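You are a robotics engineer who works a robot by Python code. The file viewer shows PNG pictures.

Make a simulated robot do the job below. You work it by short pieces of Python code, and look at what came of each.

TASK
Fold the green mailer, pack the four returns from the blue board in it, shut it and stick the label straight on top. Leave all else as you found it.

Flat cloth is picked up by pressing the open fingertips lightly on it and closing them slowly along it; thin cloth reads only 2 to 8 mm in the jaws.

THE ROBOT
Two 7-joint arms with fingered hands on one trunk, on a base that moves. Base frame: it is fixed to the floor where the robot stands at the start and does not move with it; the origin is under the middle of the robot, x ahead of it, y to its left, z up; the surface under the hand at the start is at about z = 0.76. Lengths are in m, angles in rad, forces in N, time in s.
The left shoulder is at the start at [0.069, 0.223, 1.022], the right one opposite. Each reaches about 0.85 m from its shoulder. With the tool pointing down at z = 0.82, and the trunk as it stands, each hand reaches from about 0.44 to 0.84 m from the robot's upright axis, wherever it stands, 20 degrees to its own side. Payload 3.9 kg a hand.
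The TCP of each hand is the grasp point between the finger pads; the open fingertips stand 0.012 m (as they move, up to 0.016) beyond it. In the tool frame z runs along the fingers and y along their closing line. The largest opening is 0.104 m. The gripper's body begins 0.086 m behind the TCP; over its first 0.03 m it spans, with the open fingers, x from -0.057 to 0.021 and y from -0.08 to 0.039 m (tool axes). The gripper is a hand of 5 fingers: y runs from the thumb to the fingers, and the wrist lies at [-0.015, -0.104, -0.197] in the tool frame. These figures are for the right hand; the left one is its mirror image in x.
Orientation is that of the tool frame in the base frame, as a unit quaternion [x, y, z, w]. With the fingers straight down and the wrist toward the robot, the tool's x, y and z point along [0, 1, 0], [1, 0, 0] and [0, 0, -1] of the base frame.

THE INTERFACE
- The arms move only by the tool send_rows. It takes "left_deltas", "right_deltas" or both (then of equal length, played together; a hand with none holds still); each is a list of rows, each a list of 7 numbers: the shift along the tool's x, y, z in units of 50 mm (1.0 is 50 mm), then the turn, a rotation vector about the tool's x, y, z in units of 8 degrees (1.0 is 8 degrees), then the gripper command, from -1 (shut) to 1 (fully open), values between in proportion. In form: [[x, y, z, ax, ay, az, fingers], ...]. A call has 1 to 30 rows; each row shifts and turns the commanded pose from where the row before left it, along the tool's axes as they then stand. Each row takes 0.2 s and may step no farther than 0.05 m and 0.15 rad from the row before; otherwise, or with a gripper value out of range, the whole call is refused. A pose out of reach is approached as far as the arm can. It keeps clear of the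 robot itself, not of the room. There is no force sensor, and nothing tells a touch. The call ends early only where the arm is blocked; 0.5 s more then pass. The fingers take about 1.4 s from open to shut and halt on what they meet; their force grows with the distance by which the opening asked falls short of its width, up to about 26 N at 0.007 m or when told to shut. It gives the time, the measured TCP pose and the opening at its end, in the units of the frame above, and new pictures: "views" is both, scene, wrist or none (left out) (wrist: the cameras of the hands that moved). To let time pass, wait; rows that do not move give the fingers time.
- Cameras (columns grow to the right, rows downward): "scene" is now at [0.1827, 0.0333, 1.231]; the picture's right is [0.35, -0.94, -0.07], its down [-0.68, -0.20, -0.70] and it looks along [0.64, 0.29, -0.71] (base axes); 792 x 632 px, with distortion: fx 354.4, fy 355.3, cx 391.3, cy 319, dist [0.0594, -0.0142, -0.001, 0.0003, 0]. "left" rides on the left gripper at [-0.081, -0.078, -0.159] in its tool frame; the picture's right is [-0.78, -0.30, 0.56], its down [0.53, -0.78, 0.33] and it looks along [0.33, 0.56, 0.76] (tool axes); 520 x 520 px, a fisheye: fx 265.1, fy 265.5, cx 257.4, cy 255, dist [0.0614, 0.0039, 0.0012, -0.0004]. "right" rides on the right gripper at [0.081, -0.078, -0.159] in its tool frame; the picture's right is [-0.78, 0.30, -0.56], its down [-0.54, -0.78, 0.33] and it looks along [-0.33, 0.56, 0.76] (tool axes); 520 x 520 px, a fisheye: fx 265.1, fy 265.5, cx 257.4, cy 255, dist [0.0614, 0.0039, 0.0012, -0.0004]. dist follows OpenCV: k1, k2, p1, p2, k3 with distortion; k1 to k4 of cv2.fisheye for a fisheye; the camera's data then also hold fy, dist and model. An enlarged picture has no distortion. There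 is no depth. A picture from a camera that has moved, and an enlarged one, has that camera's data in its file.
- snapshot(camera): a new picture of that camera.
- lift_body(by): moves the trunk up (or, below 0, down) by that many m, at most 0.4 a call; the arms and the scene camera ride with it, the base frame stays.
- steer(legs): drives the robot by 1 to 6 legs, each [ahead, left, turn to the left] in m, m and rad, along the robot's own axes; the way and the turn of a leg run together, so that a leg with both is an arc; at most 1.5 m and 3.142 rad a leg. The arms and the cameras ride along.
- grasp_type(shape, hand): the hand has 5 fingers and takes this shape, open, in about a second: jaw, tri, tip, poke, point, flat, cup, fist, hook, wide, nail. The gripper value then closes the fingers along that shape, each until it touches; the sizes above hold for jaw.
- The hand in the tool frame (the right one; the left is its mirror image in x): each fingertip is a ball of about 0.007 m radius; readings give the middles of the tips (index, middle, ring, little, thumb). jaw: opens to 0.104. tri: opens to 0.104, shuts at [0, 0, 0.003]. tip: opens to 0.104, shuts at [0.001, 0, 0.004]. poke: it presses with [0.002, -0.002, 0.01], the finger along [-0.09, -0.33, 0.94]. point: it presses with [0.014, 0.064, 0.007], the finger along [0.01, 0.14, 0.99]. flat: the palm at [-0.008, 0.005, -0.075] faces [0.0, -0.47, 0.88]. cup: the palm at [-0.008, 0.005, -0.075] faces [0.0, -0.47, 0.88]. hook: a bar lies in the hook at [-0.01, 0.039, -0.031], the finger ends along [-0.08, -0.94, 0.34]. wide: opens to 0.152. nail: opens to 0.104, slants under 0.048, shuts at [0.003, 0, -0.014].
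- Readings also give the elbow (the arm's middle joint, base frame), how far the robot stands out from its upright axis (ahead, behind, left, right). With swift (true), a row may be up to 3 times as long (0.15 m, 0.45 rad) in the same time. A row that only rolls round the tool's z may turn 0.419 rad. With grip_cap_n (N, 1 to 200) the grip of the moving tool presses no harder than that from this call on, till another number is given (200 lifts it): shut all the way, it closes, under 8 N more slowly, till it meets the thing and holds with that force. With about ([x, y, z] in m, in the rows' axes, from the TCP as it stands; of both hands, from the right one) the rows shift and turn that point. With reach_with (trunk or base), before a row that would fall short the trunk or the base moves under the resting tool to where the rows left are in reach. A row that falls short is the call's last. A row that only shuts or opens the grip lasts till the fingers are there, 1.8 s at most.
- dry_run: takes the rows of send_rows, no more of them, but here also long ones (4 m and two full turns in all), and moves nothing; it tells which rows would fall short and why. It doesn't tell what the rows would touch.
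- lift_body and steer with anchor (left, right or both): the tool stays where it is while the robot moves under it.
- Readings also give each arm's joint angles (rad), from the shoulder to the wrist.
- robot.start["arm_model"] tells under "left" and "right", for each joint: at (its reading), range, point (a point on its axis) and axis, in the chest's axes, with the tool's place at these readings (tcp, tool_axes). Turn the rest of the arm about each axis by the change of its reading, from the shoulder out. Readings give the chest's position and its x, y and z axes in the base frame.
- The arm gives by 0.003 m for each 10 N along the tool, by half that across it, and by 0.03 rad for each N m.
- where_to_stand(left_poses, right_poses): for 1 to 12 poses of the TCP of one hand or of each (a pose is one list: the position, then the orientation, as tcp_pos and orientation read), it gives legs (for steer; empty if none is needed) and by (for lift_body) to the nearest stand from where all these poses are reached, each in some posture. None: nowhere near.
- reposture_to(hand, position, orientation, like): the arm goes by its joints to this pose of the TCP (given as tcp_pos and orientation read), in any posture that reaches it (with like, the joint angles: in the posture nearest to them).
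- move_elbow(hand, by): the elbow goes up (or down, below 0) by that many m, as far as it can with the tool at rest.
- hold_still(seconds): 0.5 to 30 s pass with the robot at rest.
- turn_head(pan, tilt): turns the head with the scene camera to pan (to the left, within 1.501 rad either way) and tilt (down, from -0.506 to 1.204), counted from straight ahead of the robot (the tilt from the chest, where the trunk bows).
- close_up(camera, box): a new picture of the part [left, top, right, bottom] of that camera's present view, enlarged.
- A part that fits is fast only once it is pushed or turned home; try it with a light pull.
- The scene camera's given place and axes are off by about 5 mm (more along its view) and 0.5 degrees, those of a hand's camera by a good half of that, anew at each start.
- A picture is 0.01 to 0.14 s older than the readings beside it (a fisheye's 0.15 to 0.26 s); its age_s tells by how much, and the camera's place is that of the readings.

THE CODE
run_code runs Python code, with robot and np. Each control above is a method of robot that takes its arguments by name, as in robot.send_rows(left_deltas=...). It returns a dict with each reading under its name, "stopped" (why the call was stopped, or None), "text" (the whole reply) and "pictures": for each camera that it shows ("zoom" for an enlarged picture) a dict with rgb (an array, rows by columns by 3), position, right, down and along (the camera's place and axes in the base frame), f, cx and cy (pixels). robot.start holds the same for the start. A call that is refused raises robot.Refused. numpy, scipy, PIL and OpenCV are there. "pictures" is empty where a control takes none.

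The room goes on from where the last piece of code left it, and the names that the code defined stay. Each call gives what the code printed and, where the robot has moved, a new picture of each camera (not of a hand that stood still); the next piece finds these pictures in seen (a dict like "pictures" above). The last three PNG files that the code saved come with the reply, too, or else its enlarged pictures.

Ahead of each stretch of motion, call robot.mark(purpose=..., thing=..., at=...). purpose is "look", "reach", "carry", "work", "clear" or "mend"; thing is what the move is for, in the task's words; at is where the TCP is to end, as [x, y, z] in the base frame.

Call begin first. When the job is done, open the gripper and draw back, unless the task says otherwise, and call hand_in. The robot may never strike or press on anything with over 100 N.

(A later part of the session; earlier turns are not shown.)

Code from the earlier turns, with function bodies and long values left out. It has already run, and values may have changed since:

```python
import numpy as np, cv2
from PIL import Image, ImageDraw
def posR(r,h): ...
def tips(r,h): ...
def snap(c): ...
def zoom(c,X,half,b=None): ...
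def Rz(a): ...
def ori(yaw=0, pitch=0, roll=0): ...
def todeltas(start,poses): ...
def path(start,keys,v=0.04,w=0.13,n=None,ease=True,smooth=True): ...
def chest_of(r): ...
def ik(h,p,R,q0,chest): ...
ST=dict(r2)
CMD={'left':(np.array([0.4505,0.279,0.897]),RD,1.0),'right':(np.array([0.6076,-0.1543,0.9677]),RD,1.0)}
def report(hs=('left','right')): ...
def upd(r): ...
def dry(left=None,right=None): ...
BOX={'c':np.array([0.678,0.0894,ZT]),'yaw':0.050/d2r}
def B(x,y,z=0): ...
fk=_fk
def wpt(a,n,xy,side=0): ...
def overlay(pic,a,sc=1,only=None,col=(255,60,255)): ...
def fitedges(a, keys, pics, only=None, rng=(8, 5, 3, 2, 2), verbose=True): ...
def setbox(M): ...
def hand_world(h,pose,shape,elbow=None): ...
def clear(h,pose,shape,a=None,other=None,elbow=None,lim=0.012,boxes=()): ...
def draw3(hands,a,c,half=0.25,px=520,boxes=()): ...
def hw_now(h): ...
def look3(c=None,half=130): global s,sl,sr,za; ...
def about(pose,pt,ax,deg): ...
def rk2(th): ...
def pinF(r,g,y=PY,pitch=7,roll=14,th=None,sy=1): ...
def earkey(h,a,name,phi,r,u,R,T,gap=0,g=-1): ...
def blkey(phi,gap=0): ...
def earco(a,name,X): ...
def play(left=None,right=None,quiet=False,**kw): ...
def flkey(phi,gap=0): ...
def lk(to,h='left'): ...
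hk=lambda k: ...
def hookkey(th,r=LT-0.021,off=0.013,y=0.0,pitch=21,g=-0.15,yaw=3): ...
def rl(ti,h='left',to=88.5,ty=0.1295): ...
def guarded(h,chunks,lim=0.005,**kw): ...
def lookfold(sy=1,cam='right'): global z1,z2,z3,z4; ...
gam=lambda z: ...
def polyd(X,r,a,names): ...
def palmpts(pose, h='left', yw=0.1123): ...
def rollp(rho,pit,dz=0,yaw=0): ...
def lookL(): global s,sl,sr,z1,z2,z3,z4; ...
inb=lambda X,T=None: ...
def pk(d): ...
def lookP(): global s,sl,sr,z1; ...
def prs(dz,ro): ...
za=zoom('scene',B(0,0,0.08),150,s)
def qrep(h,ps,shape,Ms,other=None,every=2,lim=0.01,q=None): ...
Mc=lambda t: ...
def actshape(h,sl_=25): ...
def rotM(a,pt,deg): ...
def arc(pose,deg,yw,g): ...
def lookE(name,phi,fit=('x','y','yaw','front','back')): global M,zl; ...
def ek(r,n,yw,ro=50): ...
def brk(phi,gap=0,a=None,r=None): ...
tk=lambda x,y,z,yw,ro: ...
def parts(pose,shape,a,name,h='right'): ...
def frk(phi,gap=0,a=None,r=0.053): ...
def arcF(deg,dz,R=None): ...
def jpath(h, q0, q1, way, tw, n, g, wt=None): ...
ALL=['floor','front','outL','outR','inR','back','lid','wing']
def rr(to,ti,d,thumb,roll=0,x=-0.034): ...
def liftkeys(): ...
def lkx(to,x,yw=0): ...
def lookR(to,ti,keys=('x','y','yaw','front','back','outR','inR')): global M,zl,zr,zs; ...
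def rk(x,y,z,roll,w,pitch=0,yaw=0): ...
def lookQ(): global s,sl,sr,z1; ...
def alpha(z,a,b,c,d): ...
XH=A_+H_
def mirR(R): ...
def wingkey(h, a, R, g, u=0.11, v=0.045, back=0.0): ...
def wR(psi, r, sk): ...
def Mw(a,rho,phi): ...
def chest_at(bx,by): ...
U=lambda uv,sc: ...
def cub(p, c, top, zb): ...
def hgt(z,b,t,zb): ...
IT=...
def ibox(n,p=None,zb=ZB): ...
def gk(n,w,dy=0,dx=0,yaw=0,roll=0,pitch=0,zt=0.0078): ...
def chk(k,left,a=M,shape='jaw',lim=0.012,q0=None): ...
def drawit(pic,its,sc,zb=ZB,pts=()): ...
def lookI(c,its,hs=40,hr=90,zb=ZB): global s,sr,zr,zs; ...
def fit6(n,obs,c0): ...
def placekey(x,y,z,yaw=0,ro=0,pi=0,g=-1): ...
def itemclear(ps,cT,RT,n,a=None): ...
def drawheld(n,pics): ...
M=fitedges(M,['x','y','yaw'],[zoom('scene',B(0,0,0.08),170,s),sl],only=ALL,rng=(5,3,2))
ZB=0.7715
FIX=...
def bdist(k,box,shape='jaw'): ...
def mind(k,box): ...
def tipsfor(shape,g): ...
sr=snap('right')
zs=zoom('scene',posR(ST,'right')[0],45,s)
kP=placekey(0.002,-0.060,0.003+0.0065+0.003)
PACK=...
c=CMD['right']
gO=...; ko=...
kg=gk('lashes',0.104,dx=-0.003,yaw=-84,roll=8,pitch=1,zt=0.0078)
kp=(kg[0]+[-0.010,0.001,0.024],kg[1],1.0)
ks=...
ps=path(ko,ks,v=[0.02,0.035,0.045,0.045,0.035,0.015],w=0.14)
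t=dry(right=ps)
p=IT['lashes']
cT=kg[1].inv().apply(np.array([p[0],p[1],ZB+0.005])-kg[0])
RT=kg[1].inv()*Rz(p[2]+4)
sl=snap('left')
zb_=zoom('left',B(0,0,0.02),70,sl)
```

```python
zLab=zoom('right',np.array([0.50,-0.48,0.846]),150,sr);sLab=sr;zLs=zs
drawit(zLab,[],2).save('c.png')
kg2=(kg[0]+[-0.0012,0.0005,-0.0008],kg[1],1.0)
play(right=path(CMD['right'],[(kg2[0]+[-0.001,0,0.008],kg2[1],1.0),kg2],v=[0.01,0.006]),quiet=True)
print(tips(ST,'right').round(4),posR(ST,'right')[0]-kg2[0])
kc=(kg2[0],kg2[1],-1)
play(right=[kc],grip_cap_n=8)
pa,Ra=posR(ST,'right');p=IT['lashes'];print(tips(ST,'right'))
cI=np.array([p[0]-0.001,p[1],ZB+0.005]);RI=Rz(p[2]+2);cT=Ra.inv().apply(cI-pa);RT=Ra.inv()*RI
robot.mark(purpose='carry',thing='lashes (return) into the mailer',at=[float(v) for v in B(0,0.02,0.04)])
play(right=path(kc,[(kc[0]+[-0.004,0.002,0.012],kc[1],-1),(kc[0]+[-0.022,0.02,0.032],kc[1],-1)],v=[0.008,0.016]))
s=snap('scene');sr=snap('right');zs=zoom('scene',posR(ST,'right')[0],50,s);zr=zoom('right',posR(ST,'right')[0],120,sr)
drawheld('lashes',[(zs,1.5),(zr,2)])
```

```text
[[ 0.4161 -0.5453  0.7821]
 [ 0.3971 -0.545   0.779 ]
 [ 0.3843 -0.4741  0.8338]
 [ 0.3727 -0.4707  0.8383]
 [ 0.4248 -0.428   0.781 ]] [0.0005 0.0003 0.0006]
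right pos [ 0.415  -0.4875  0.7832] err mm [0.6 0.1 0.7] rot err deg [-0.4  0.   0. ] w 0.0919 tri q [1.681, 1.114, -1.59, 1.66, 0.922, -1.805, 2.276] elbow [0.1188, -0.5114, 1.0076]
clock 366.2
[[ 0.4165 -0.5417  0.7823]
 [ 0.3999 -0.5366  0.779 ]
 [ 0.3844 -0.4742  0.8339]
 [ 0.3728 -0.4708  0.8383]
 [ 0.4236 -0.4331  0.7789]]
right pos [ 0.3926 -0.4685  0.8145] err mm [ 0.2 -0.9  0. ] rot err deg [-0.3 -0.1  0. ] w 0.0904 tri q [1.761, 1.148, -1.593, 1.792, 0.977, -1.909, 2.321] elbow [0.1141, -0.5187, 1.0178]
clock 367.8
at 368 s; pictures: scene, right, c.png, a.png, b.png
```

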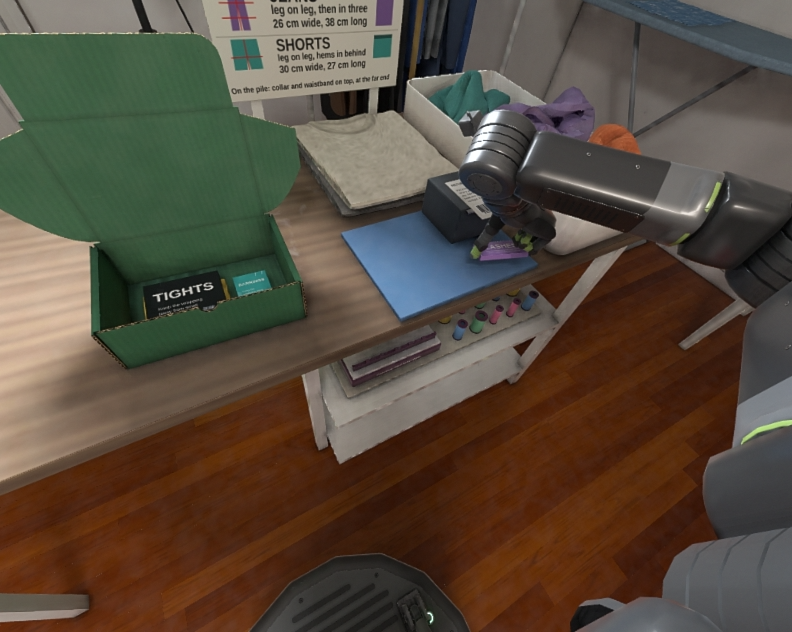

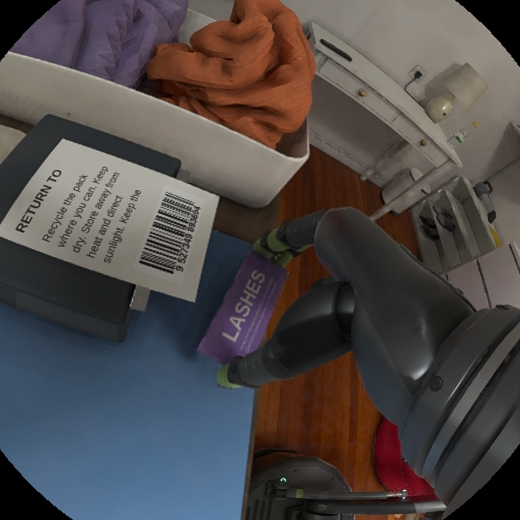

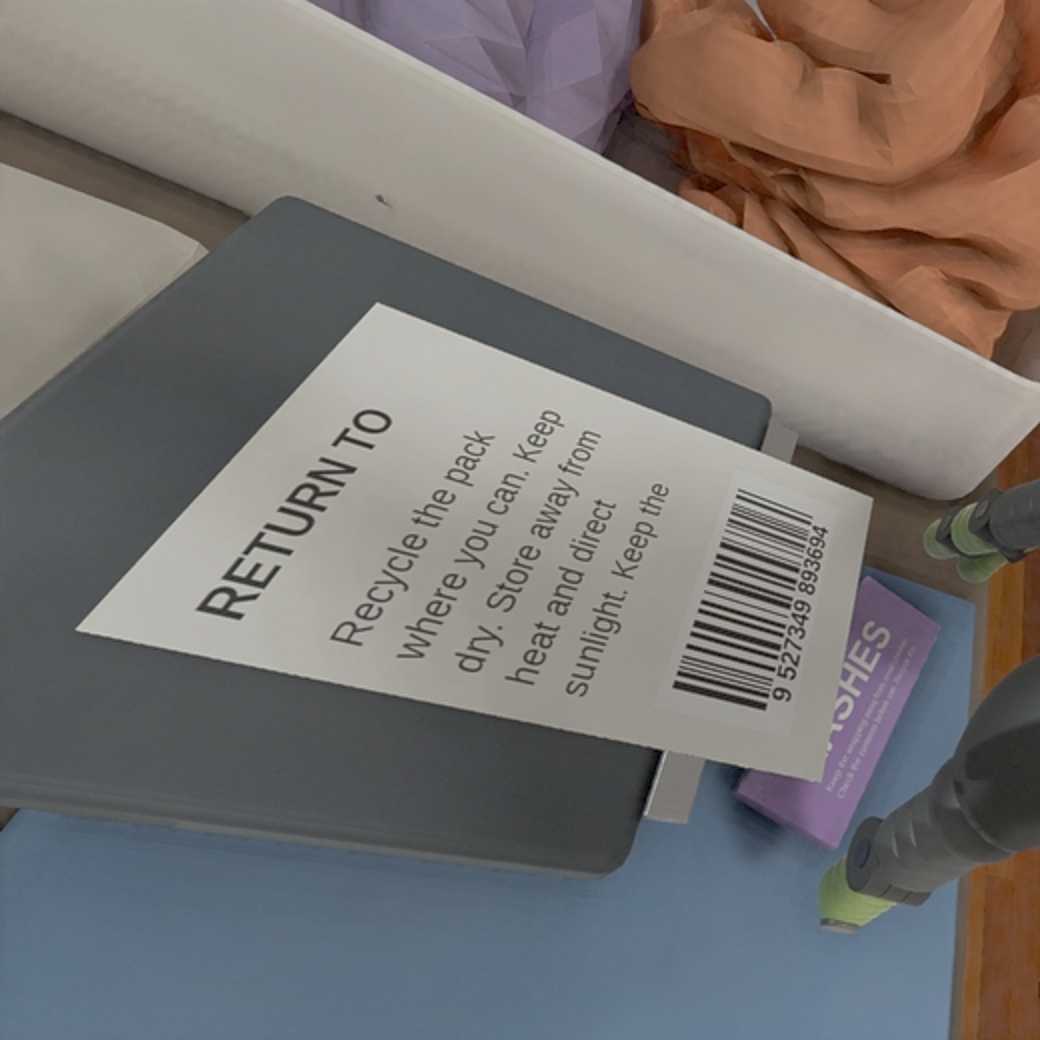

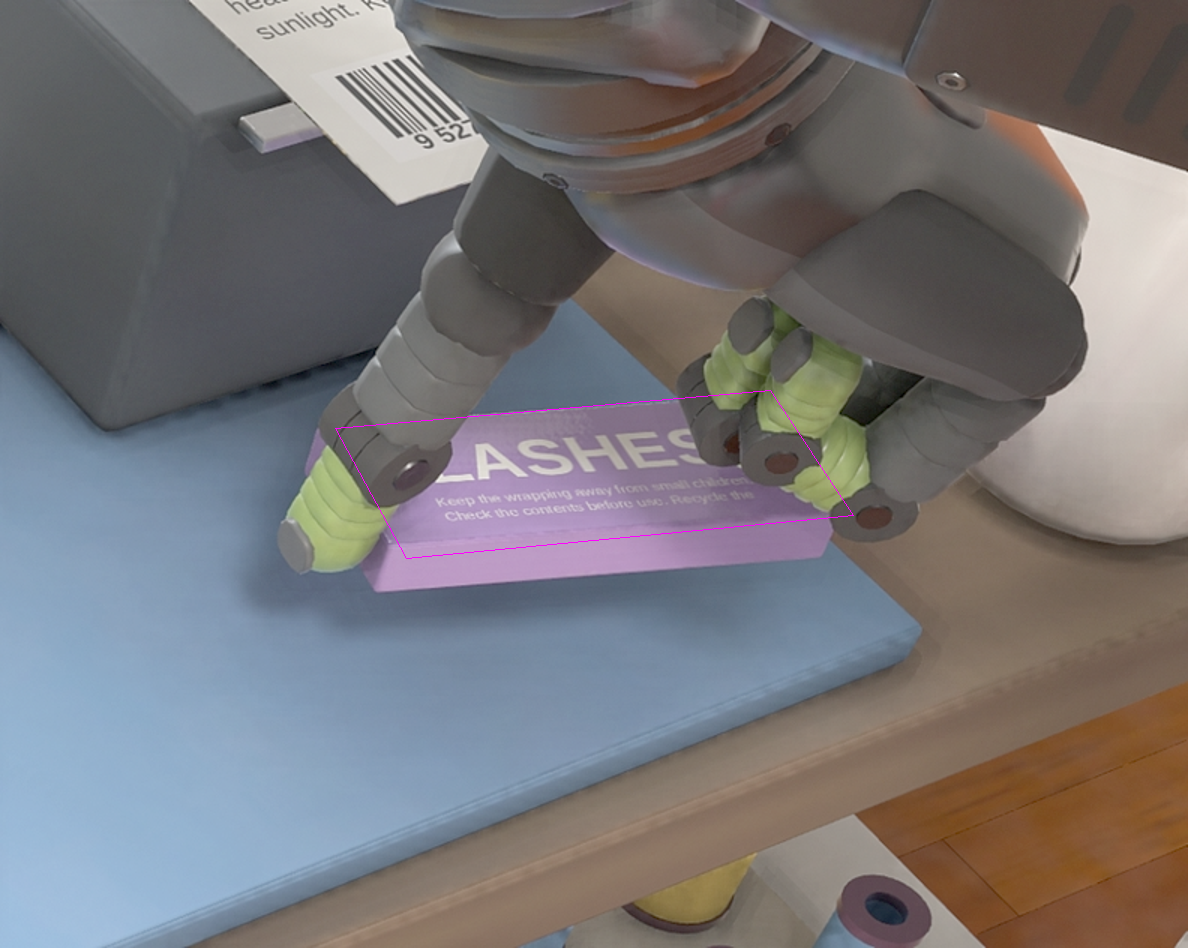

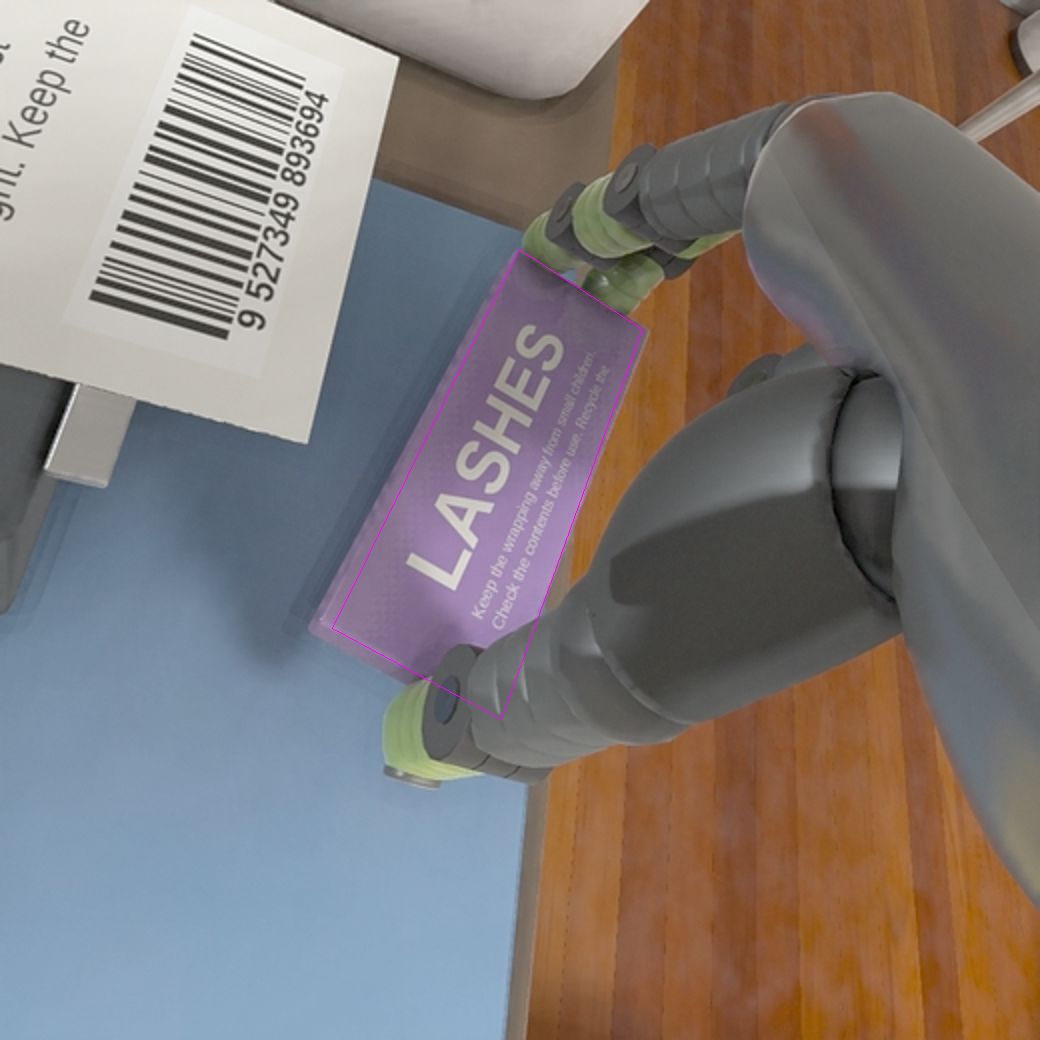

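```python
zLab2=zoom('right',np.array([0.50,-0.48,0.846]),150,sr)
cI,RI=fit6('lashes',[(zs,'fl',1,(320,427)),(zs,'nl',0,(377,592)),(zs,'nr',0,(822,556)),(zs,'fl',0,(305,470)),(zr,'fl',1,(319,621)),(zr,'fr',1,(513,255)),(zr,'nr',1,(648,329)),(zr,'fl',0,(309,629))],[0.395,-0.47,0.808])
pa,Ra=posR(ST,'right');cT=Ra.inv().apply(cI-pa);RT=Ra.inv()*RI
kP=placekey(-0.001,0.028,0.0355,yaw=28);kP=about(kP,B(-0.001,0.028,0.0355),Rz(28).apply([0,1,0]),4);chk((kP[0],kP[1],1.0),[],shape='tri',lim=0.02)
c=CMD['right']
ks=[(c[0]+[0.0,0.06,0.03],c[1],-1),(np.array([0.425,-0.27,0.878]),Rz(22)*c[1],-1),(np.array([0.455,-0.12,0.892]),kP[1],-1),(kP[0]+[-0.008,-0.035,0.088],kP[1],-1),(kP[0]+[0,-0.002,0.055],kP[1],-1),(kP[0]+[0,0,0.016],kP[1],-1),kP]
ps=path(c,ks,v=[0.03,0.042,0.042,0.038,0.028,0.02,0.007])
print(len(ps),itemclear(ps,cT,RT,'lashes'));t=dry(right=ps)
OBS=FIX+PACK
qs=qrep('right',[(p,R,0.8) for p,R,g in ps],'tri',M,other=hw_now('left'),every=1,lim=0.015)
```

```text
[  0.3971  -0.4691   0.8075 -14.2215   3.6239  -0.0983] rms 2.1
[0.4878 0.0229 0.8025] [ 1.74 -0.06 -1.61  1.21  0.95 -1.85  2.23] e0 
20 (np.float64(0.03355698297818543), 'inL')
every row is in reach
right fingertips at the last pose, as now bent (base frame): [[0.524, -0.013, 0.8], [0.509, -0.021, 0.798], [0.456, 0.011, 0.862], [0.446, 0.006, 0.866], [0.46, 0.067, 0.799]]
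0 [ 0.392 -0.457  0.821] [ 1.77  1.12 -1.58  1.8   1.   -1.94  2.34] e0 
1 [ 0.392 -0.432  0.835] [ 1.85  1.08 -1.65  1.82  1.06 -1.98  2.41] e0 
2 [ 0.392 -0.402  0.846] [ 1.97  1.02 -1.76  1.85  1.15 -1.98  2.48] e0 
3 [ 0.398 -0.368  0.857] [ 2.    0.96 -1.76  1.89  1.17 -1.98  2.47] e0 
4 [ 0.409 -0.328  0.867] [ 2.    0.87 -1.74  1.89  1.19 -1.98  2.44] e0 
5 [ 0.421 -0.288  0.875] [ 2.01  0.78 -1.72  1.88  1.19 -1.96  2.41] e0 
6 [ 0.43  -0.248  0.881] [ 2.    0.69 -1.7   1.86  1.19 -1.95  2.38] e0 
7 [ 0.437 -0.209  0.886] [ 2.    0.6  -1.67  1.82  1.19 -1.95  2.35] e0 
8 [ 0.445 -0.169  0.89 ] [ 2.    0.51 -1.66  1.78  1.19 -1.92  2.31] e0 
9 [ 0.453 -0.13   0.892] [ 2.    0.42 -1.66  1.72  1.18 -1.89  2.26] e0 
10 [ 0.461 -0.092  0.892] [ 1.99  0.31 -1.65  1.63  1.18 -1.89  2.25] e0 
11 [ 0.47  -0.053  0.892] [ 1.99  0.19 -1.65  1.5   1.18 -1.88  2.25] e0 
12 [ 0.478 -0.02   0.891] [ 1.98  0.08 -1.65  1.38  1.18 -1.88  2.23] e0 
13 [0.484 0.005 0.882] [ 1.96 -0.   -1.66  1.28  1.17 -1.86  2.22] e0 
14 [0.488 0.021 0.859] [ 1.92 -0.05 -1.68  1.22  1.14 -1.83  2.23] e0 
15 [0.488 0.022 0.838] [ 1.89 -0.06 -1.71  1.22  1.13 -1.8   2.25] e0 
16 [0.488 0.023 0.82 ] [ 1.86 -0.06 -1.73  1.21  1.12 -1.78  2.27] e0 
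17 [0.488 0.023 0.81 ] [ 1.85 -0.07 -1.75  1.21  1.11 -1.76  2.28] e0 tights:t3 10,m3 12,i3 14
18 [0.488 0.023 0.803] [ 1.84 -0.07 -1.76  1.21  1.11 -1.76  2.29] e0 tights:t3 4,m3 6,i3 7
19 [0.488 0.023 0.802] [ 1.84 -0.07 -1.76  1.21  1.11 -1.75  2.29] e0 tights:t3 3,m3 5,i3 6
at 368 s; pictures: scene, 1032_zoom.png
```

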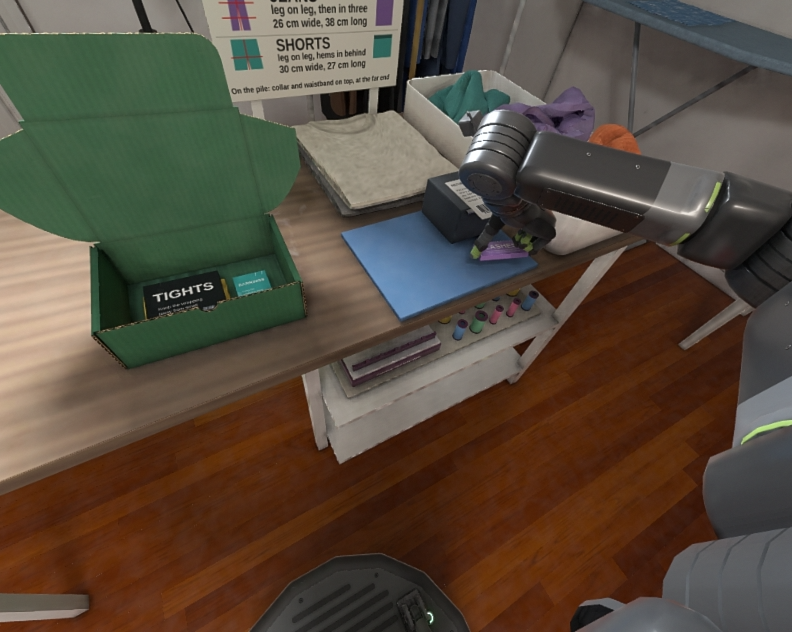

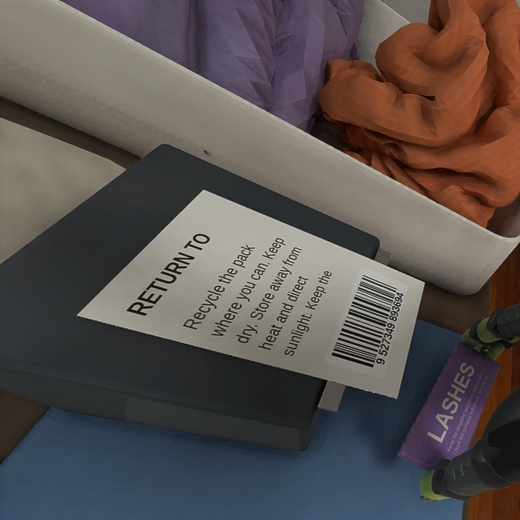

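```python
robot.mark(purpose='carry',thing='lashes (return) into the mailer',at=[float(v) for v in kP[0]])
play(right=ps)
ko=(kP[0],kP[1],1.0)
robot.mark(purpose='clear',thing='lashes (return)',at=[float(v) for v in kP[0]+[0,0,0.08]])
play(right=[ko],quiet=True)
sl=snap('left');sr=snap('right');s=snap('scene')
Image.fromarray(gam(zoom('right',B(0,0.02,0.03),150,sr))).resize((1040,1040),Image.BICUBIC).save('a.png')
```

```text
right pos [0.4885 0.0235 0.8032] err mm [0.7 0.6 0.7] rot err deg [ 0.1  0.1 -0.2] w 0.0877 tri q [1.815, -0.049, -1.71, 1.236, 1.065, -1.789, 2.286] elbow [0.2838, -0.1913, 1.031]
clock 373.1
at 381 s; pictures: scene, right, a.png
```

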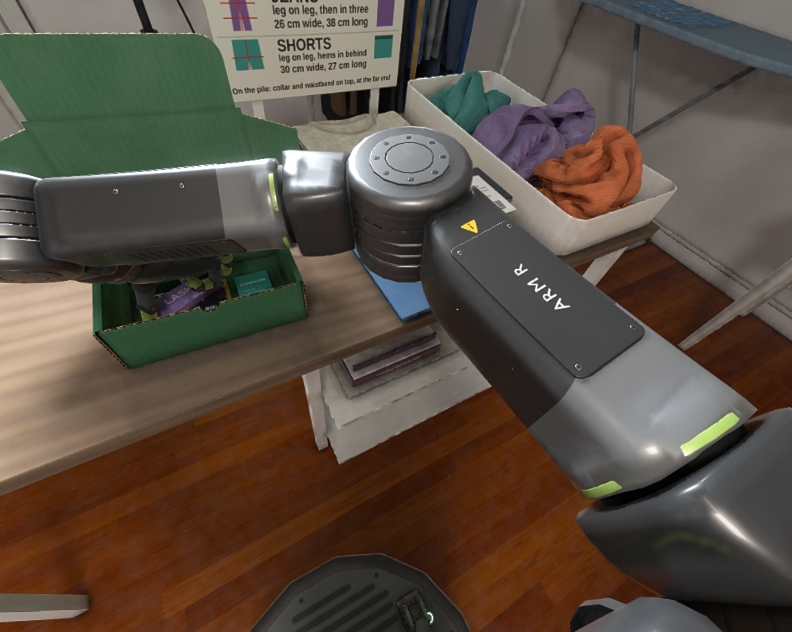

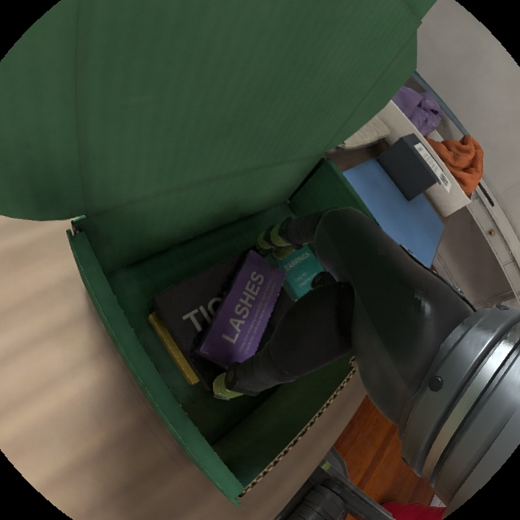

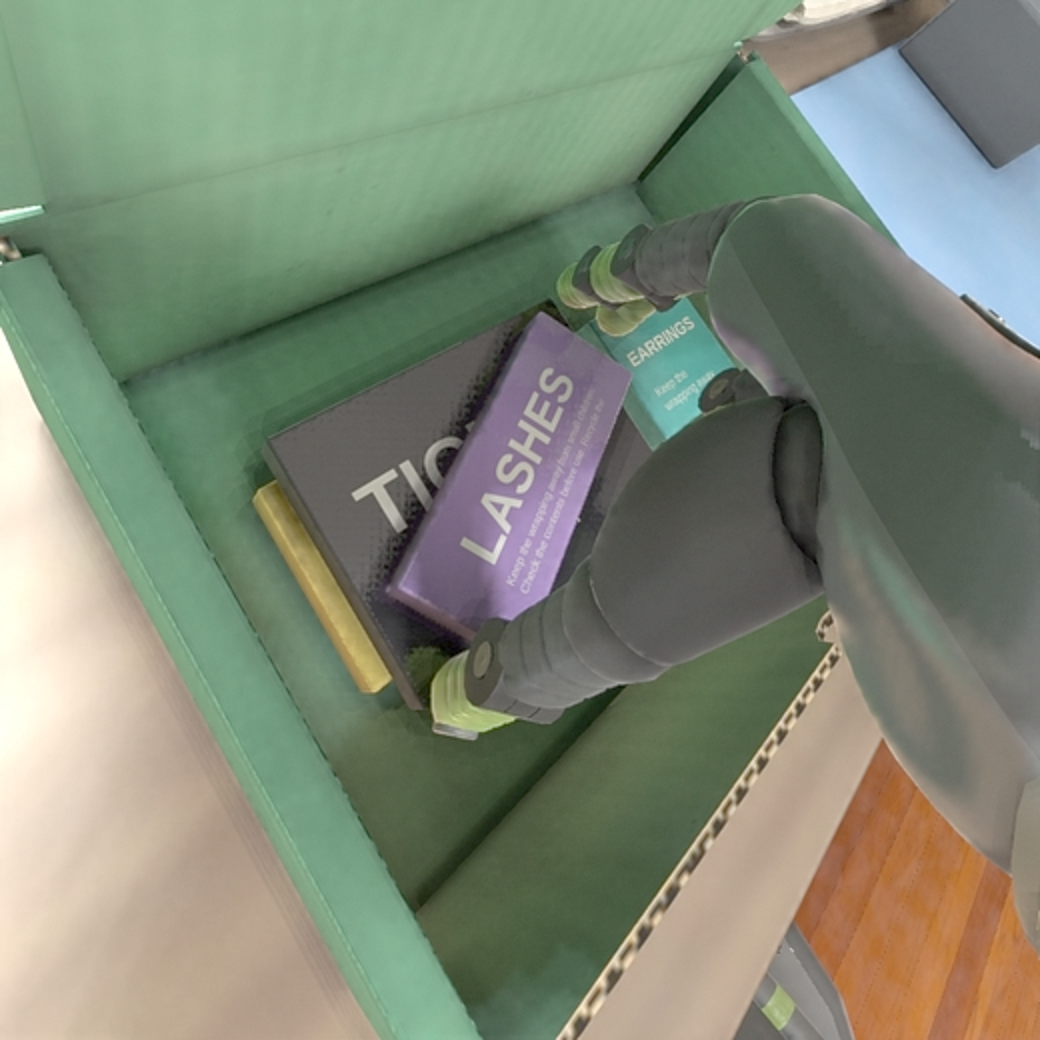

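```python
def wgeom(a,rho,phi): return dict(a,wingL=rho,wingR=rho,lid=180-a['back']-phi)
from scipy.interpolate import PchipInterpolator as PC
def wingpose(h,a,rho,phi,g=-1,pre=0.004,back=0.0,u=0.110,v=0.045):
    psi=float(PC([0,12,35,65,96],[0,20,44,68,85])(min(rho,96)));sk=float(PC([0,35,65,96],[-3,-3,6,17])(min(rho,96)))
    t=np.clip((92-phi)/52,0,1.2);r=26+t*42;psi+=3*t;sk+=5*t
    k=wingkey(h,wgeom(a,rho,phi),wR(psi,r,sk),g,u=u,v=v,back=back);sy=1 if h=='left' else -1
    return (k[0]+Rz(a['yaw']).apply([0,-sy*pre*min(1,rho/10),0]),k[1],g)
phi0=180-M['back']
SEQ=[(r_,phi0-2.5*r_/96) for r_ in(4,10,17,25,33,41,49,57,65,73,81,88,93,96)]+[(96,p_) for p_ in(89,84,78,72,66,60,54,48,43,40)]
OBS=FIX
for h,q in(('right',np.array([1.75,0.7,-1.3,1.4,1.4,-1.0,0.8])),('left',np.array(ST['left_joint angles']))):
    oh='left' if h=='right' else 'right'
    for rho,phi in [(0,phi0)]+SEQ[1::2]:
        k=wingpose(h,M,rho,phi,g=-0.94,pre=0);q,e,er=ik(h,k[0],k[1],q,chest_of(ST))
        print(h[0],rho,round(phi),k[0].round(3),q.round(2),'e%.0f'%(e*1000),clear(h,k,'tri',wgeom(M,rho,phi),other=hand_world(oh,wingpose(oh,M,rho,phi,-0.94,0),'tri'),elbow=fk(h,q,chest_of(ST))[2][3],lim=0.014,boxes=OBS) if h=='right' else '')
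k=wingpose('right',M,96,40,-0.94,0);kl=wingpose('left',M,96,40,-0.94,0)
draw3([hand_world('left',kl,'tri'),hand_world('right',k,'tri')],wgeom(M,96,40),np.array([0.42,0,0.92]),half=0.25).save('a.png')
```

```text
r 0 95 [ 0.584 -0.156  0.952] [ 1.81  0.67 -1.31  1.34  1.37 -1.05  0.86] e0 wingR:i3 -0,t3 0,m3 0
r 10 95 [ 0.575 -0.156  0.953] [ 1.83  0.68 -1.35  1.51  1.09 -1.19  1.35] e0 wingR:m3 -1,t3 0,i3 1
r 25 94 [ 0.563 -0.152  0.954] [ 1.86  0.62 -1.38  1.6   0.92 -1.42  1.74] e0 wingR:m3 -1,t3 0,i3 1
r 41 94 [ 0.551 -0.145  0.954] [ 1.88  0.53 -1.41  1.61  0.87 -1.65  2.01] e0 wingR:m3 -1,t3 0,i3 1
r 57 93 [ 0.542 -0.135  0.954] [ 1.89  0.45 -1.39  1.55  0.92 -1.78  2.18] e0 wingR:m3 -1,t3 0,i3 1
r 73 93 [ 0.536 -0.124  0.954] [ 1.88  0.4  -1.35  1.49  0.96 -1.87  2.32] e0 wingR:i3 -0,m3 -0,t3 0
r 88 92 [ 0.533 -0.112  0.954] [ 1.86  0.36 -1.31  1.45  0.99 -1.9   2.43] e0 wingR:i3 -1,t3 -0,m3 0 | OTHER:wrist-wrist 34
r 96 92 [ 0.533 -0.106  0.954] [ 1.85  0.35 -1.29  1.44  1.01 -1.91  2.48] e0 wingR:i3 -2,t3 -1,m3 0 | OTHER:wrist-wrist 30
r 96 84 [ 0.517 -0.106  0.947] [ 1.81  0.41 -1.29  1.63  0.94 -1.89  2.61] e0 wingR:i3 -2,t3 -1,m3 0 | OTHER:wrist-wrist 38
r 96 72 [ 0.496 -0.106  0.933] [ 1.74  0.49 -1.32  1.86  0.79 -1.87  2.78] e0 wingR:i3 -2,t3 -1,m3 0
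r 96 60 [ 0.479 -0.106  0.914] [ 1.67  0.54 -1.39  2.04  0.59 -1.85  2.93] e0 wingR:i3 -2,t3 -1,m3 -0
r 96 48 [ 0.465 -0.106  0.893] [ 1.49  0.56 -1.39  2.15  0.26 -1.86  2.97] e0 wingR:i3 -2,t3 -1,m3 -0
r 96 40 [ 0.459 -0.106  0.877] [ 1.35  0.57 -1.39  2.18  0.01 -1.84  2.97] e0 front:l3 11,l2 11 | earFR:l3 13,l2 13 | wingR:i3 -2,t3 -2,m3 -0 | outR:l3 8,l2 8 | spR:l3 9,l2 9 | inR:l3 13,l2 13
l 0 95 [0.585 0.15  0.952] [ 2.34  0.59 -2.23  1.33  2.03 -0.59  0.74] e0 
l 10 95 [0.576 0.149 0.953] [ 2.52  0.48 -2.47  1.5   1.7  -0.53  1.47] e0 
l 25 94 [0.564 0.146 0.954] [ 2.6   0.35 -2.54  1.6   1.51 -0.69  2.02] e0 
l 41 94 [0.553 0.139 0.954] [ 2.62  0.24 -2.54  1.61  1.55 -0.88  2.28] e0 
l 57 93 [0.544 0.129 0.954] [ 2.61  0.19 -2.5   1.55  1.69 -1.    2.37] e0 
l 73 93 [0.537 0.118 0.954] [ 2.59  0.16 -2.47  1.5   1.8  -1.08  2.45] e0 
l 88 92 [0.535 0.107 0.954] [ 2.58  0.14 -2.44  1.46  1.88 -1.12  2.52] e0 
l 96 92 [0.534 0.1   0.954] [ 2.57  0.14 -2.43  1.44  1.91 -1.13  2.55] e0 
l 96 84 [0.518 0.101 0.947] [ 2.63  0.16 -2.47  1.64  1.77 -1.01  2.78] e0 
l 96 72 [0.497 0.101 0.933] [ 2.69  0.15 -2.54  1.8   1.64 -0.88  2.97] e2 
l 96 60 [0.48  0.101 0.914] [ 2.69  0.2  -2.54  1.87  1.58 -0.84  2.97] e6 
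l 96 48 [0.467 0.101 0.893] [ 1.5   0.59 -1.4   2.16  0.27 -1.84  2.97] e0 
l 96 40 [0.46  0.101 0.877] [ 1.35  0.6  -1.39  2.19  0.02 -1.81  2.97] e0
at 381 s; pictures: a.png
```

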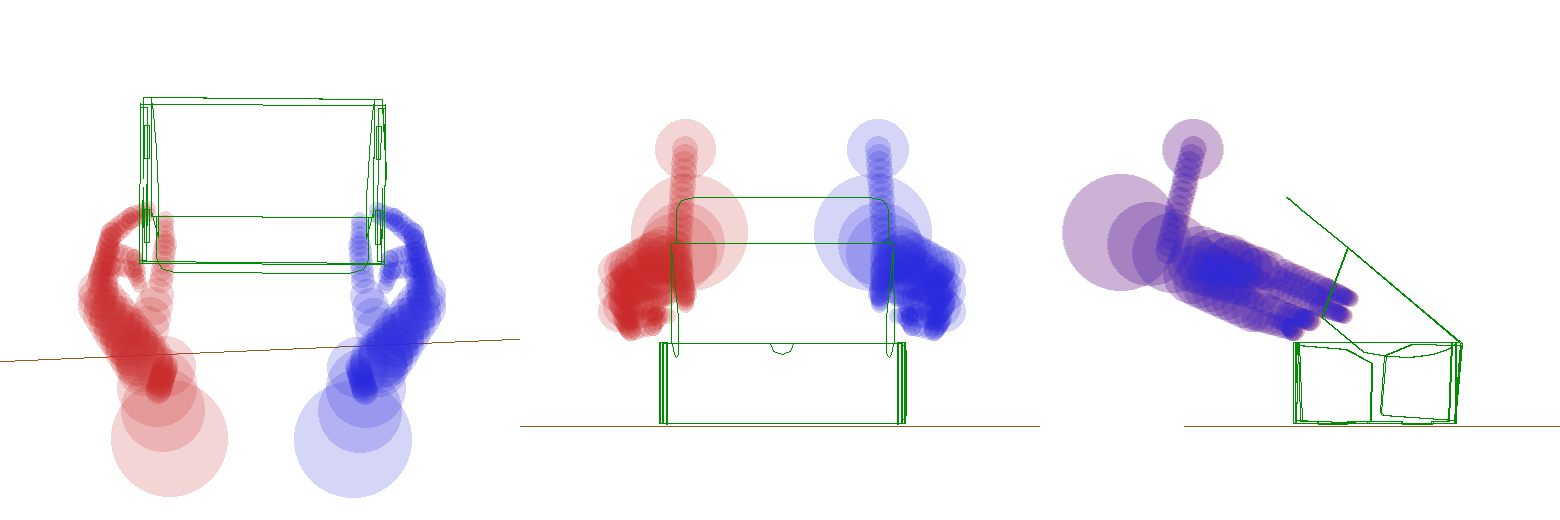

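```python
def wingpose(h,a,rho,phi,g=-1,pre=0.004,back=0.0,u=0.110,v=0.045):
    psi=float(PC([0,12,35,65,96],[0,20,44,68,84])(min(rho,96)));sk=float(PC([0,35,65,96],[-3,-3,6,17])(min(rho,96)))
    t=np.clip((92-phi)/52,0,1.2);r=24+t*35;psi+=0*t;sk+=2*t
    k=wingkey(h,wgeom(a,rho,phi),wR(psi,r,sk),g,u=u,v=v,back=back);sy=1 if h=='left' else -1
    return (k[0]+Rz(a['yaw']).apply([0,-sy*pre*min(1,rho/10),0]),k[1],g)
gW=0.040/0.052-1
WR0=wingpose('right',M,0,phi0,gW,back=0.065)
ks=[(kP[0]+[-0.001,0,0.025],kP[1],1.0),(kP[0]+[-0.012,-0.025,0.085],kP[1],0.9),(np.array([0.475,-0.12,0.955]),ori(-30,0,14),0.3),(np.array([0.535,-0.195,1.015]),ori(-5,0,22),gW),WR0]
pr=path(CMD['right'],ks,v=[0.02,0.035,0.042,0.04,0.022],w=0.14);print(len(pr))
OBS=FIX+PACK
qs=qrep('right',pr,'tri',M,other=hw_now('left'),every=1,lim=0.02)
L=[wingpose('left',M,0,phi0,gW,back=0.065)]*6+[wingpose('left',M,0,phi0)]+[wingpose('left',M,r_,p_) for r_,p_ in SEQ[1:]]
R=pr[2::3][:5]+[WR0]+[wingpose('right',M,0,phi0)]+[wingpose('right',M,r_,p_) for r_,p_ in SEQ[1:]];print(len(L),len(R))
dry(left=L,right=R)
k=wingpose('right',M,96,40,-0.94);kl=wingpose('left',M,96,40,-0.94);print(clear('right',k,'tri',wgeom(M,96,40),other=hand_world('left',kl,'tri'),lim=0.02))
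```

```text
13
0 [0.488 0.023 0.811] [ 1.82 -0.05 -1.7   1.23  1.06 -1.8   2.27] e0 tights:t3 11,i3 15,m3 15
1 [0.486 0.022 0.834] [ 1.86 -0.05 -1.67  1.24  1.08 -1.83  2.25] e0 
2 [0.479 0.01  0.868] [ 1.91  0.   -1.64  1.31  1.12 -1.88  2.25] e0 
3 [ 0.476 -0.01   0.896] [ 1.96  0.09 -1.6   1.41  1.14 -1.89  2.21] e0 
4 [ 0.475 -0.043  0.917] [ 1.99  0.25 -1.58  1.57  1.13 -1.81  2.1 ] e0 
5 [ 0.475 -0.082  0.935] [ 2.01  0.43 -1.54  1.71  1.12 -1.72  1.95] e0 
6 [ 0.475 -0.117  0.953] [ 2.02  0.58 -1.51  1.79  1.14 -1.61  1.78] e0 
7 [ 0.483 -0.147  0.975] [ 2.02  0.71 -1.45  1.78  1.19 -1.5   1.56] e0 
8 [ 0.503 -0.176  0.999] [ 2.01  0.78 -1.4   1.67  1.28 -1.38  1.29] e0 
9 [ 0.527 -0.193  1.014] [ 1.99  0.78 -1.34  1.52  1.39 -1.29  1.02] e0 
10 [ 0.548 -0.195  1.015] [ 1.96  0.75 -1.32  1.41  1.44 -1.24  0.88] e0 
11 [ 0.569 -0.189  1.013] [ 1.94  0.71 -1.31  1.32  1.45 -1.19  0.8 ] e0 
12 [ 0.58  -0.183  1.011] [ 1.93  0.68 -1.31  1.27  1.46 -1.16  0.77] e0 
30 29
every row is in reach
left fingertips at the last pose, as now bent (base frame): [[0.477, 0.119, 0.876], [0.468, 0.12, 0.861], [0.457, 0.123, 0.849], [0.44, 0.13, 0.841], [0.452, 0.07, 0.881]]
right fingertips at the last pose, as now bent (base frame): [[0.488, -0.153, 0.874], [0.481, -0.154, 0.859], [0.402, -0.119, 0.884], [0.39, -0.121, 0.878], [0.439, -0.047, 0.887]]
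front:l3 19,l2 19 | wingR:i3 -6,m3 -4 | outR:l2 17,l3 17,m3 20 | spR:l2 17,l3 17,m3 17 | inR:m3 19,l3 20,l2 20
at 383 s; pictures: scene
```

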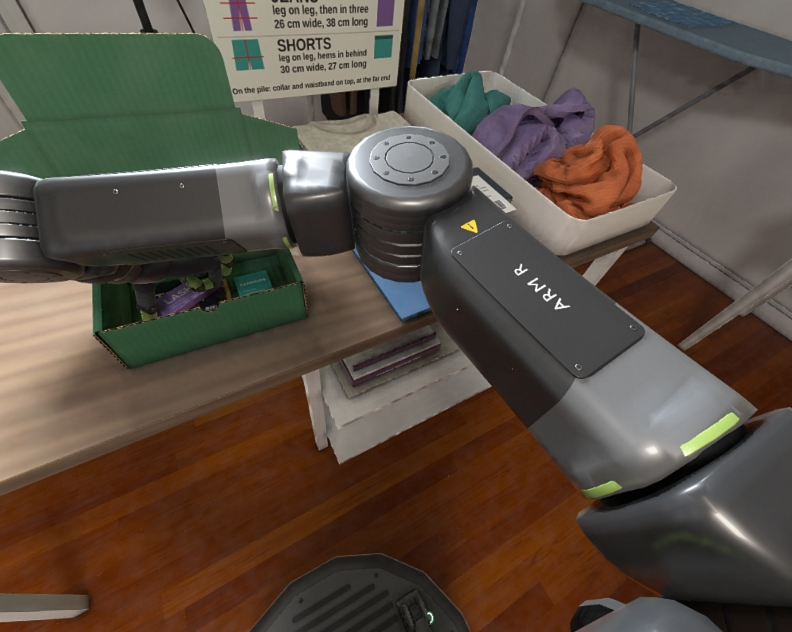

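```python
WL0=wingpose('left',M,0,phi0,gW,back=0.065)
robot.mark(purpose='reach',thing='lid wings of the green mailer',at=[float(v) for v in WR0[0]])
upd(robot.grasp_type(shape='tri',hand='left'));CMD['left']=(*CMD['left'][:2],1.0);print(ST['clock'])
pl=path(CMD['left'],[WL0],n=6);pl=[CMD['left']]*(len(pr)-6)+pl
play(left=pl,right=pr,grip_cap_n=200)
upd(robot.turn_head(pan=0.0,tilt=0.62))
look3(B(0.03,0,0.12),190)
M=fitedges(M,['x','y','yaw','front','back','lid','wingL','wingR'],[za,sl,sr],only=ALL,rng=(8,5,3,2));setbox(M)
overlay(dict(za,rgb=gam(za)),M,1.5,only=['lid','wing','flap','front']).save('a.png')
Image.fromarray(np.hstack([np.array(overlay(dict(p_,rgb=gam(p_)),M,1.5,only=['lid','wing','flap'])) for p_ in(sl,sr)])).save('b.png')
```

```text
384.5
left pos [0.5844 0.1761 1.0109] err mm [ 2.5 -0.5 -0.5] rot err deg [-0.1 -0.1  0. ] w 0.0396 tri q [2.412, 0.62, -2.169, 1.267, 2.072, -0.752, 0.653] elbow [0.1914, 0.3965, 1.1764]
right pos [ 0.5816 -0.1827  1.0119] err mm [ 1.6 -0.   0.5] rot err deg [-0.2  0.  -0.1] w 0.0391 tri q [2.018, 0.691, -1.447, 1.276, 1.534, -1.103, 0.784] elbow [0.217, -0.4215, 1.085]
clock 388.6
{'x': 0.4929, 'y': -0.0022, 'yaw': -0.4133, 'front': 91.2962, 'back': 85.1064, 'lid': -0.634, 'wingL': -0.4197, 'wingR': -0.0721} n 690 med mm 1.03
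at 390 s; pictures: scene, right, left, a.png, b.png
```

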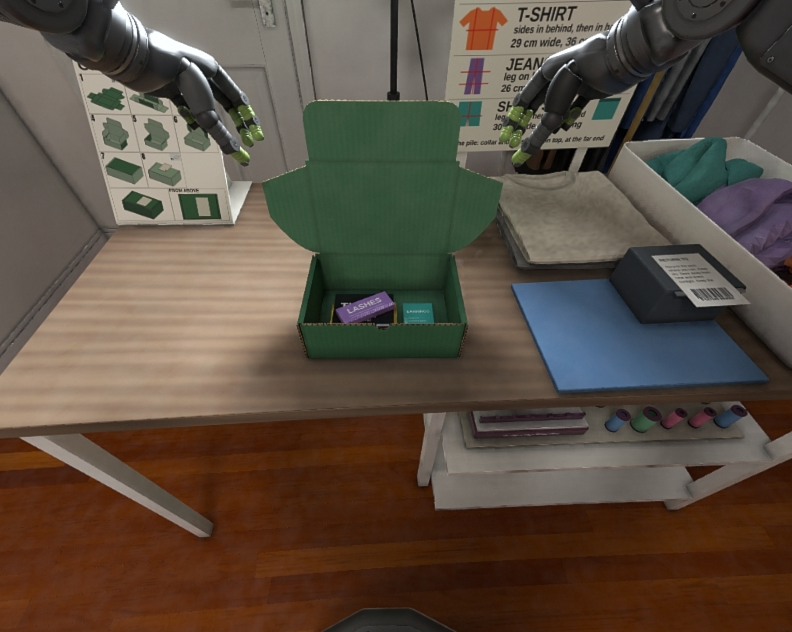

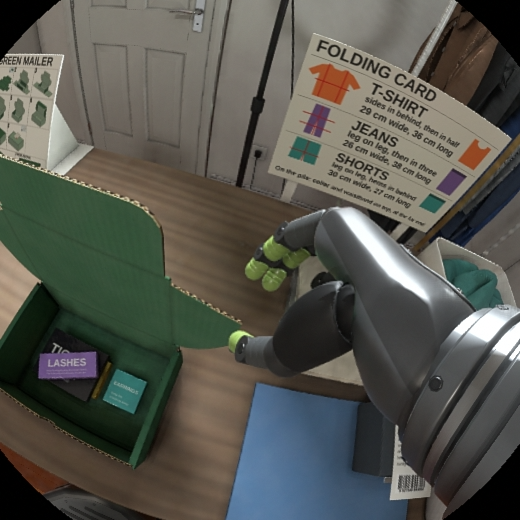

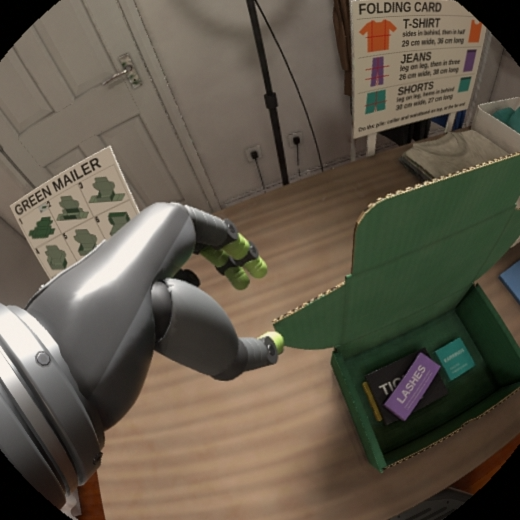

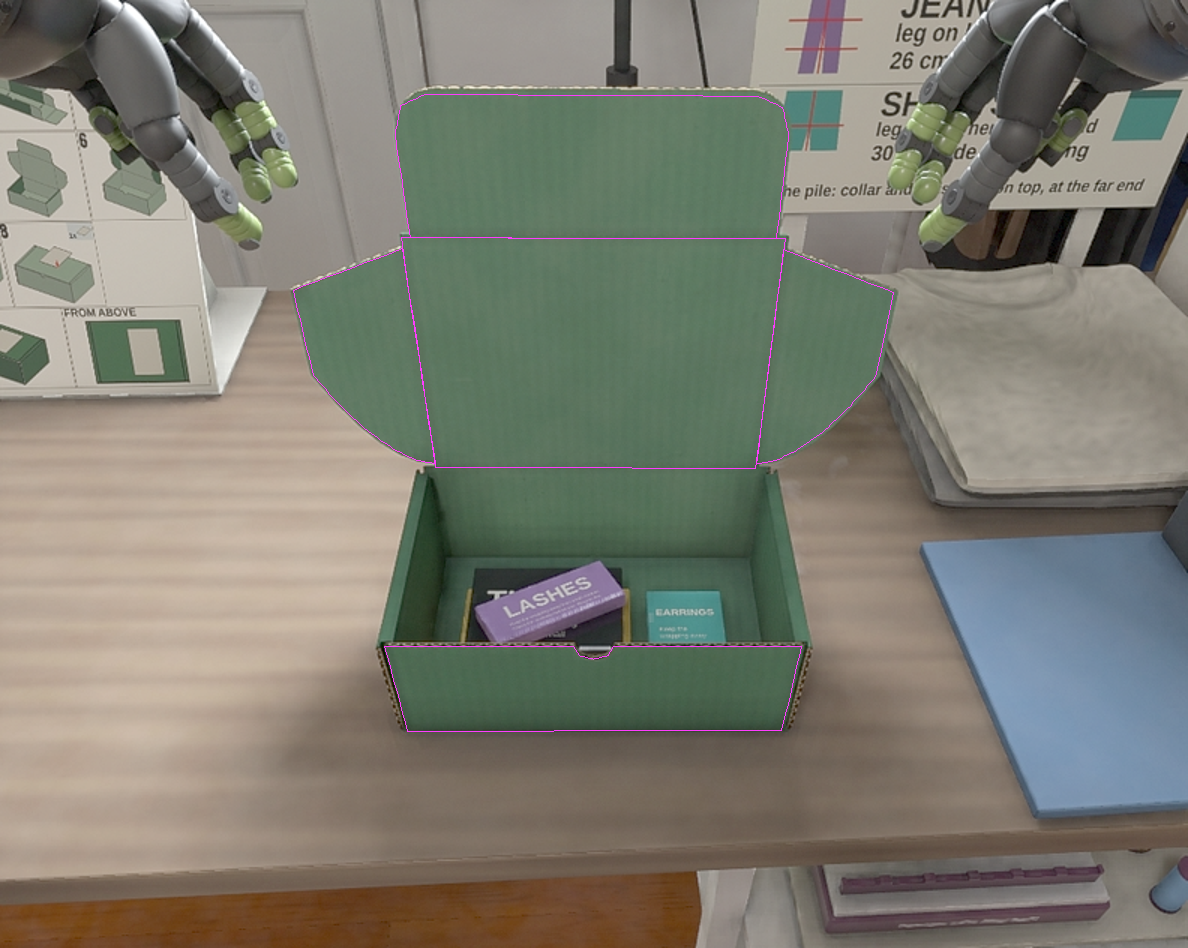

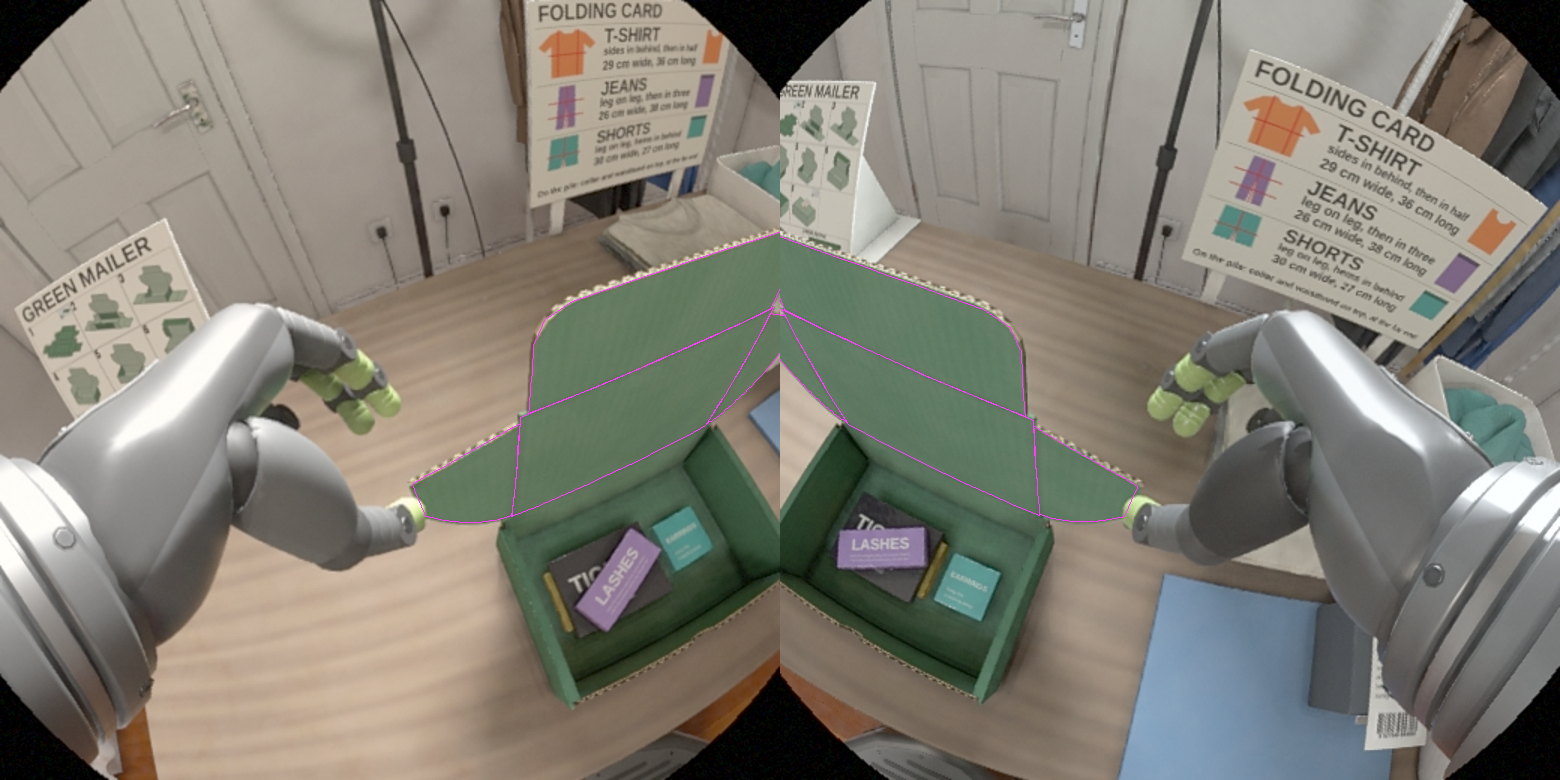

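```python
phi0=180-M['back']-M['lid']
KL=wingpose('left',M,0,phi0,gW);KR=wingpose('right',M,0,phi0,gW)
robot.mark(purpose='reach',thing='lid wings of the green mailer',at=[float(v) for v in KR[0]])
upd(robot.move_elbow(hand='left',by=-0.11));report(['left'])
g2=0.022/0.052-1
pl=path(CMD['left'],[(KL[0],KL[1],g2)],v=0.014);pr=path(CMD['right'],[(KR[0],KR[1],g2)],v=0.014)
play(left=pl,right=pr)
look3(B(0.03,0,0.12),190)
def lookW(keys=('x','y','yaw','back','lid','wingL','wingR'),a=None,rng=(8,5,3,2)):
    global M
    look3(B(0.0,0,0.12),170)
    M=fitedges(a or M,list(keys),[za,sl,sr],only=ALL,rng=rng);setbox(M);print('phi %.1f'%(180-M['back']-M['lid']))
    overlay(dict(za,rgb=gam(za)),M,1.5,only=['lid','wing','flap','front']).save('a.png')
    zz=[zoom(h,wpt(M,'wing'+h[0].upper(),(XH+0.08,(1 if h=='left' else -1)*0.14)),110,p_) for h,p_ in(('left',sl),('right',sr))]
    Image.fromarray(np.hstack([np.array(overlay(dict(p_,rgb=gam(p_)),M,1.5,only=['wing'])) for p_ in zz])).save('b.png')
lookW()
```

```text
left pos [0.5843 0.1757 1.011 ] err mm [ 2.4 -0.9 -0.4] rot err deg [-0.1 -0.1  0. ] w 0.0396 tri q [1.93, 0.684, -1.311, 1.267, 1.466, -1.154, 0.752] elbow [0.2183, 0.4119, 1.072]
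left pos [0.5878 0.1496 0.9524] err mm [ 0.2 -0.7  0.5] rot err deg [-0.1 -0.3  0.2] w 0.0212 tri q [1.827, 0.67, -1.335, 1.328, 1.375, -1.056, 0.833] elbow [0.2263, 0.4043, 1.0438]
right pos [ 0.5857 -0.1552  0.9533] err mm [0.4 0.9 1.4] rot err deg [-0.3  0.1  0.1] w 0.022 tri q [1.913, 0.67, -1.477, 1.34, 1.431, -0.998, 0.88] elbow [0.2225, -0.4163, 1.0632]
clock 394.1
{'x': 0.4921, 'y': -0.0022, 'yaw': -0.4313, 'back': 84.8248, 'lid': -0.3008, 'wingL': 0.1758, 'wingR': -0.8474} n 616 med mm 0.96
phi 95.5
at 394 s; pictures: scene, right, left, a.png, b.png
```

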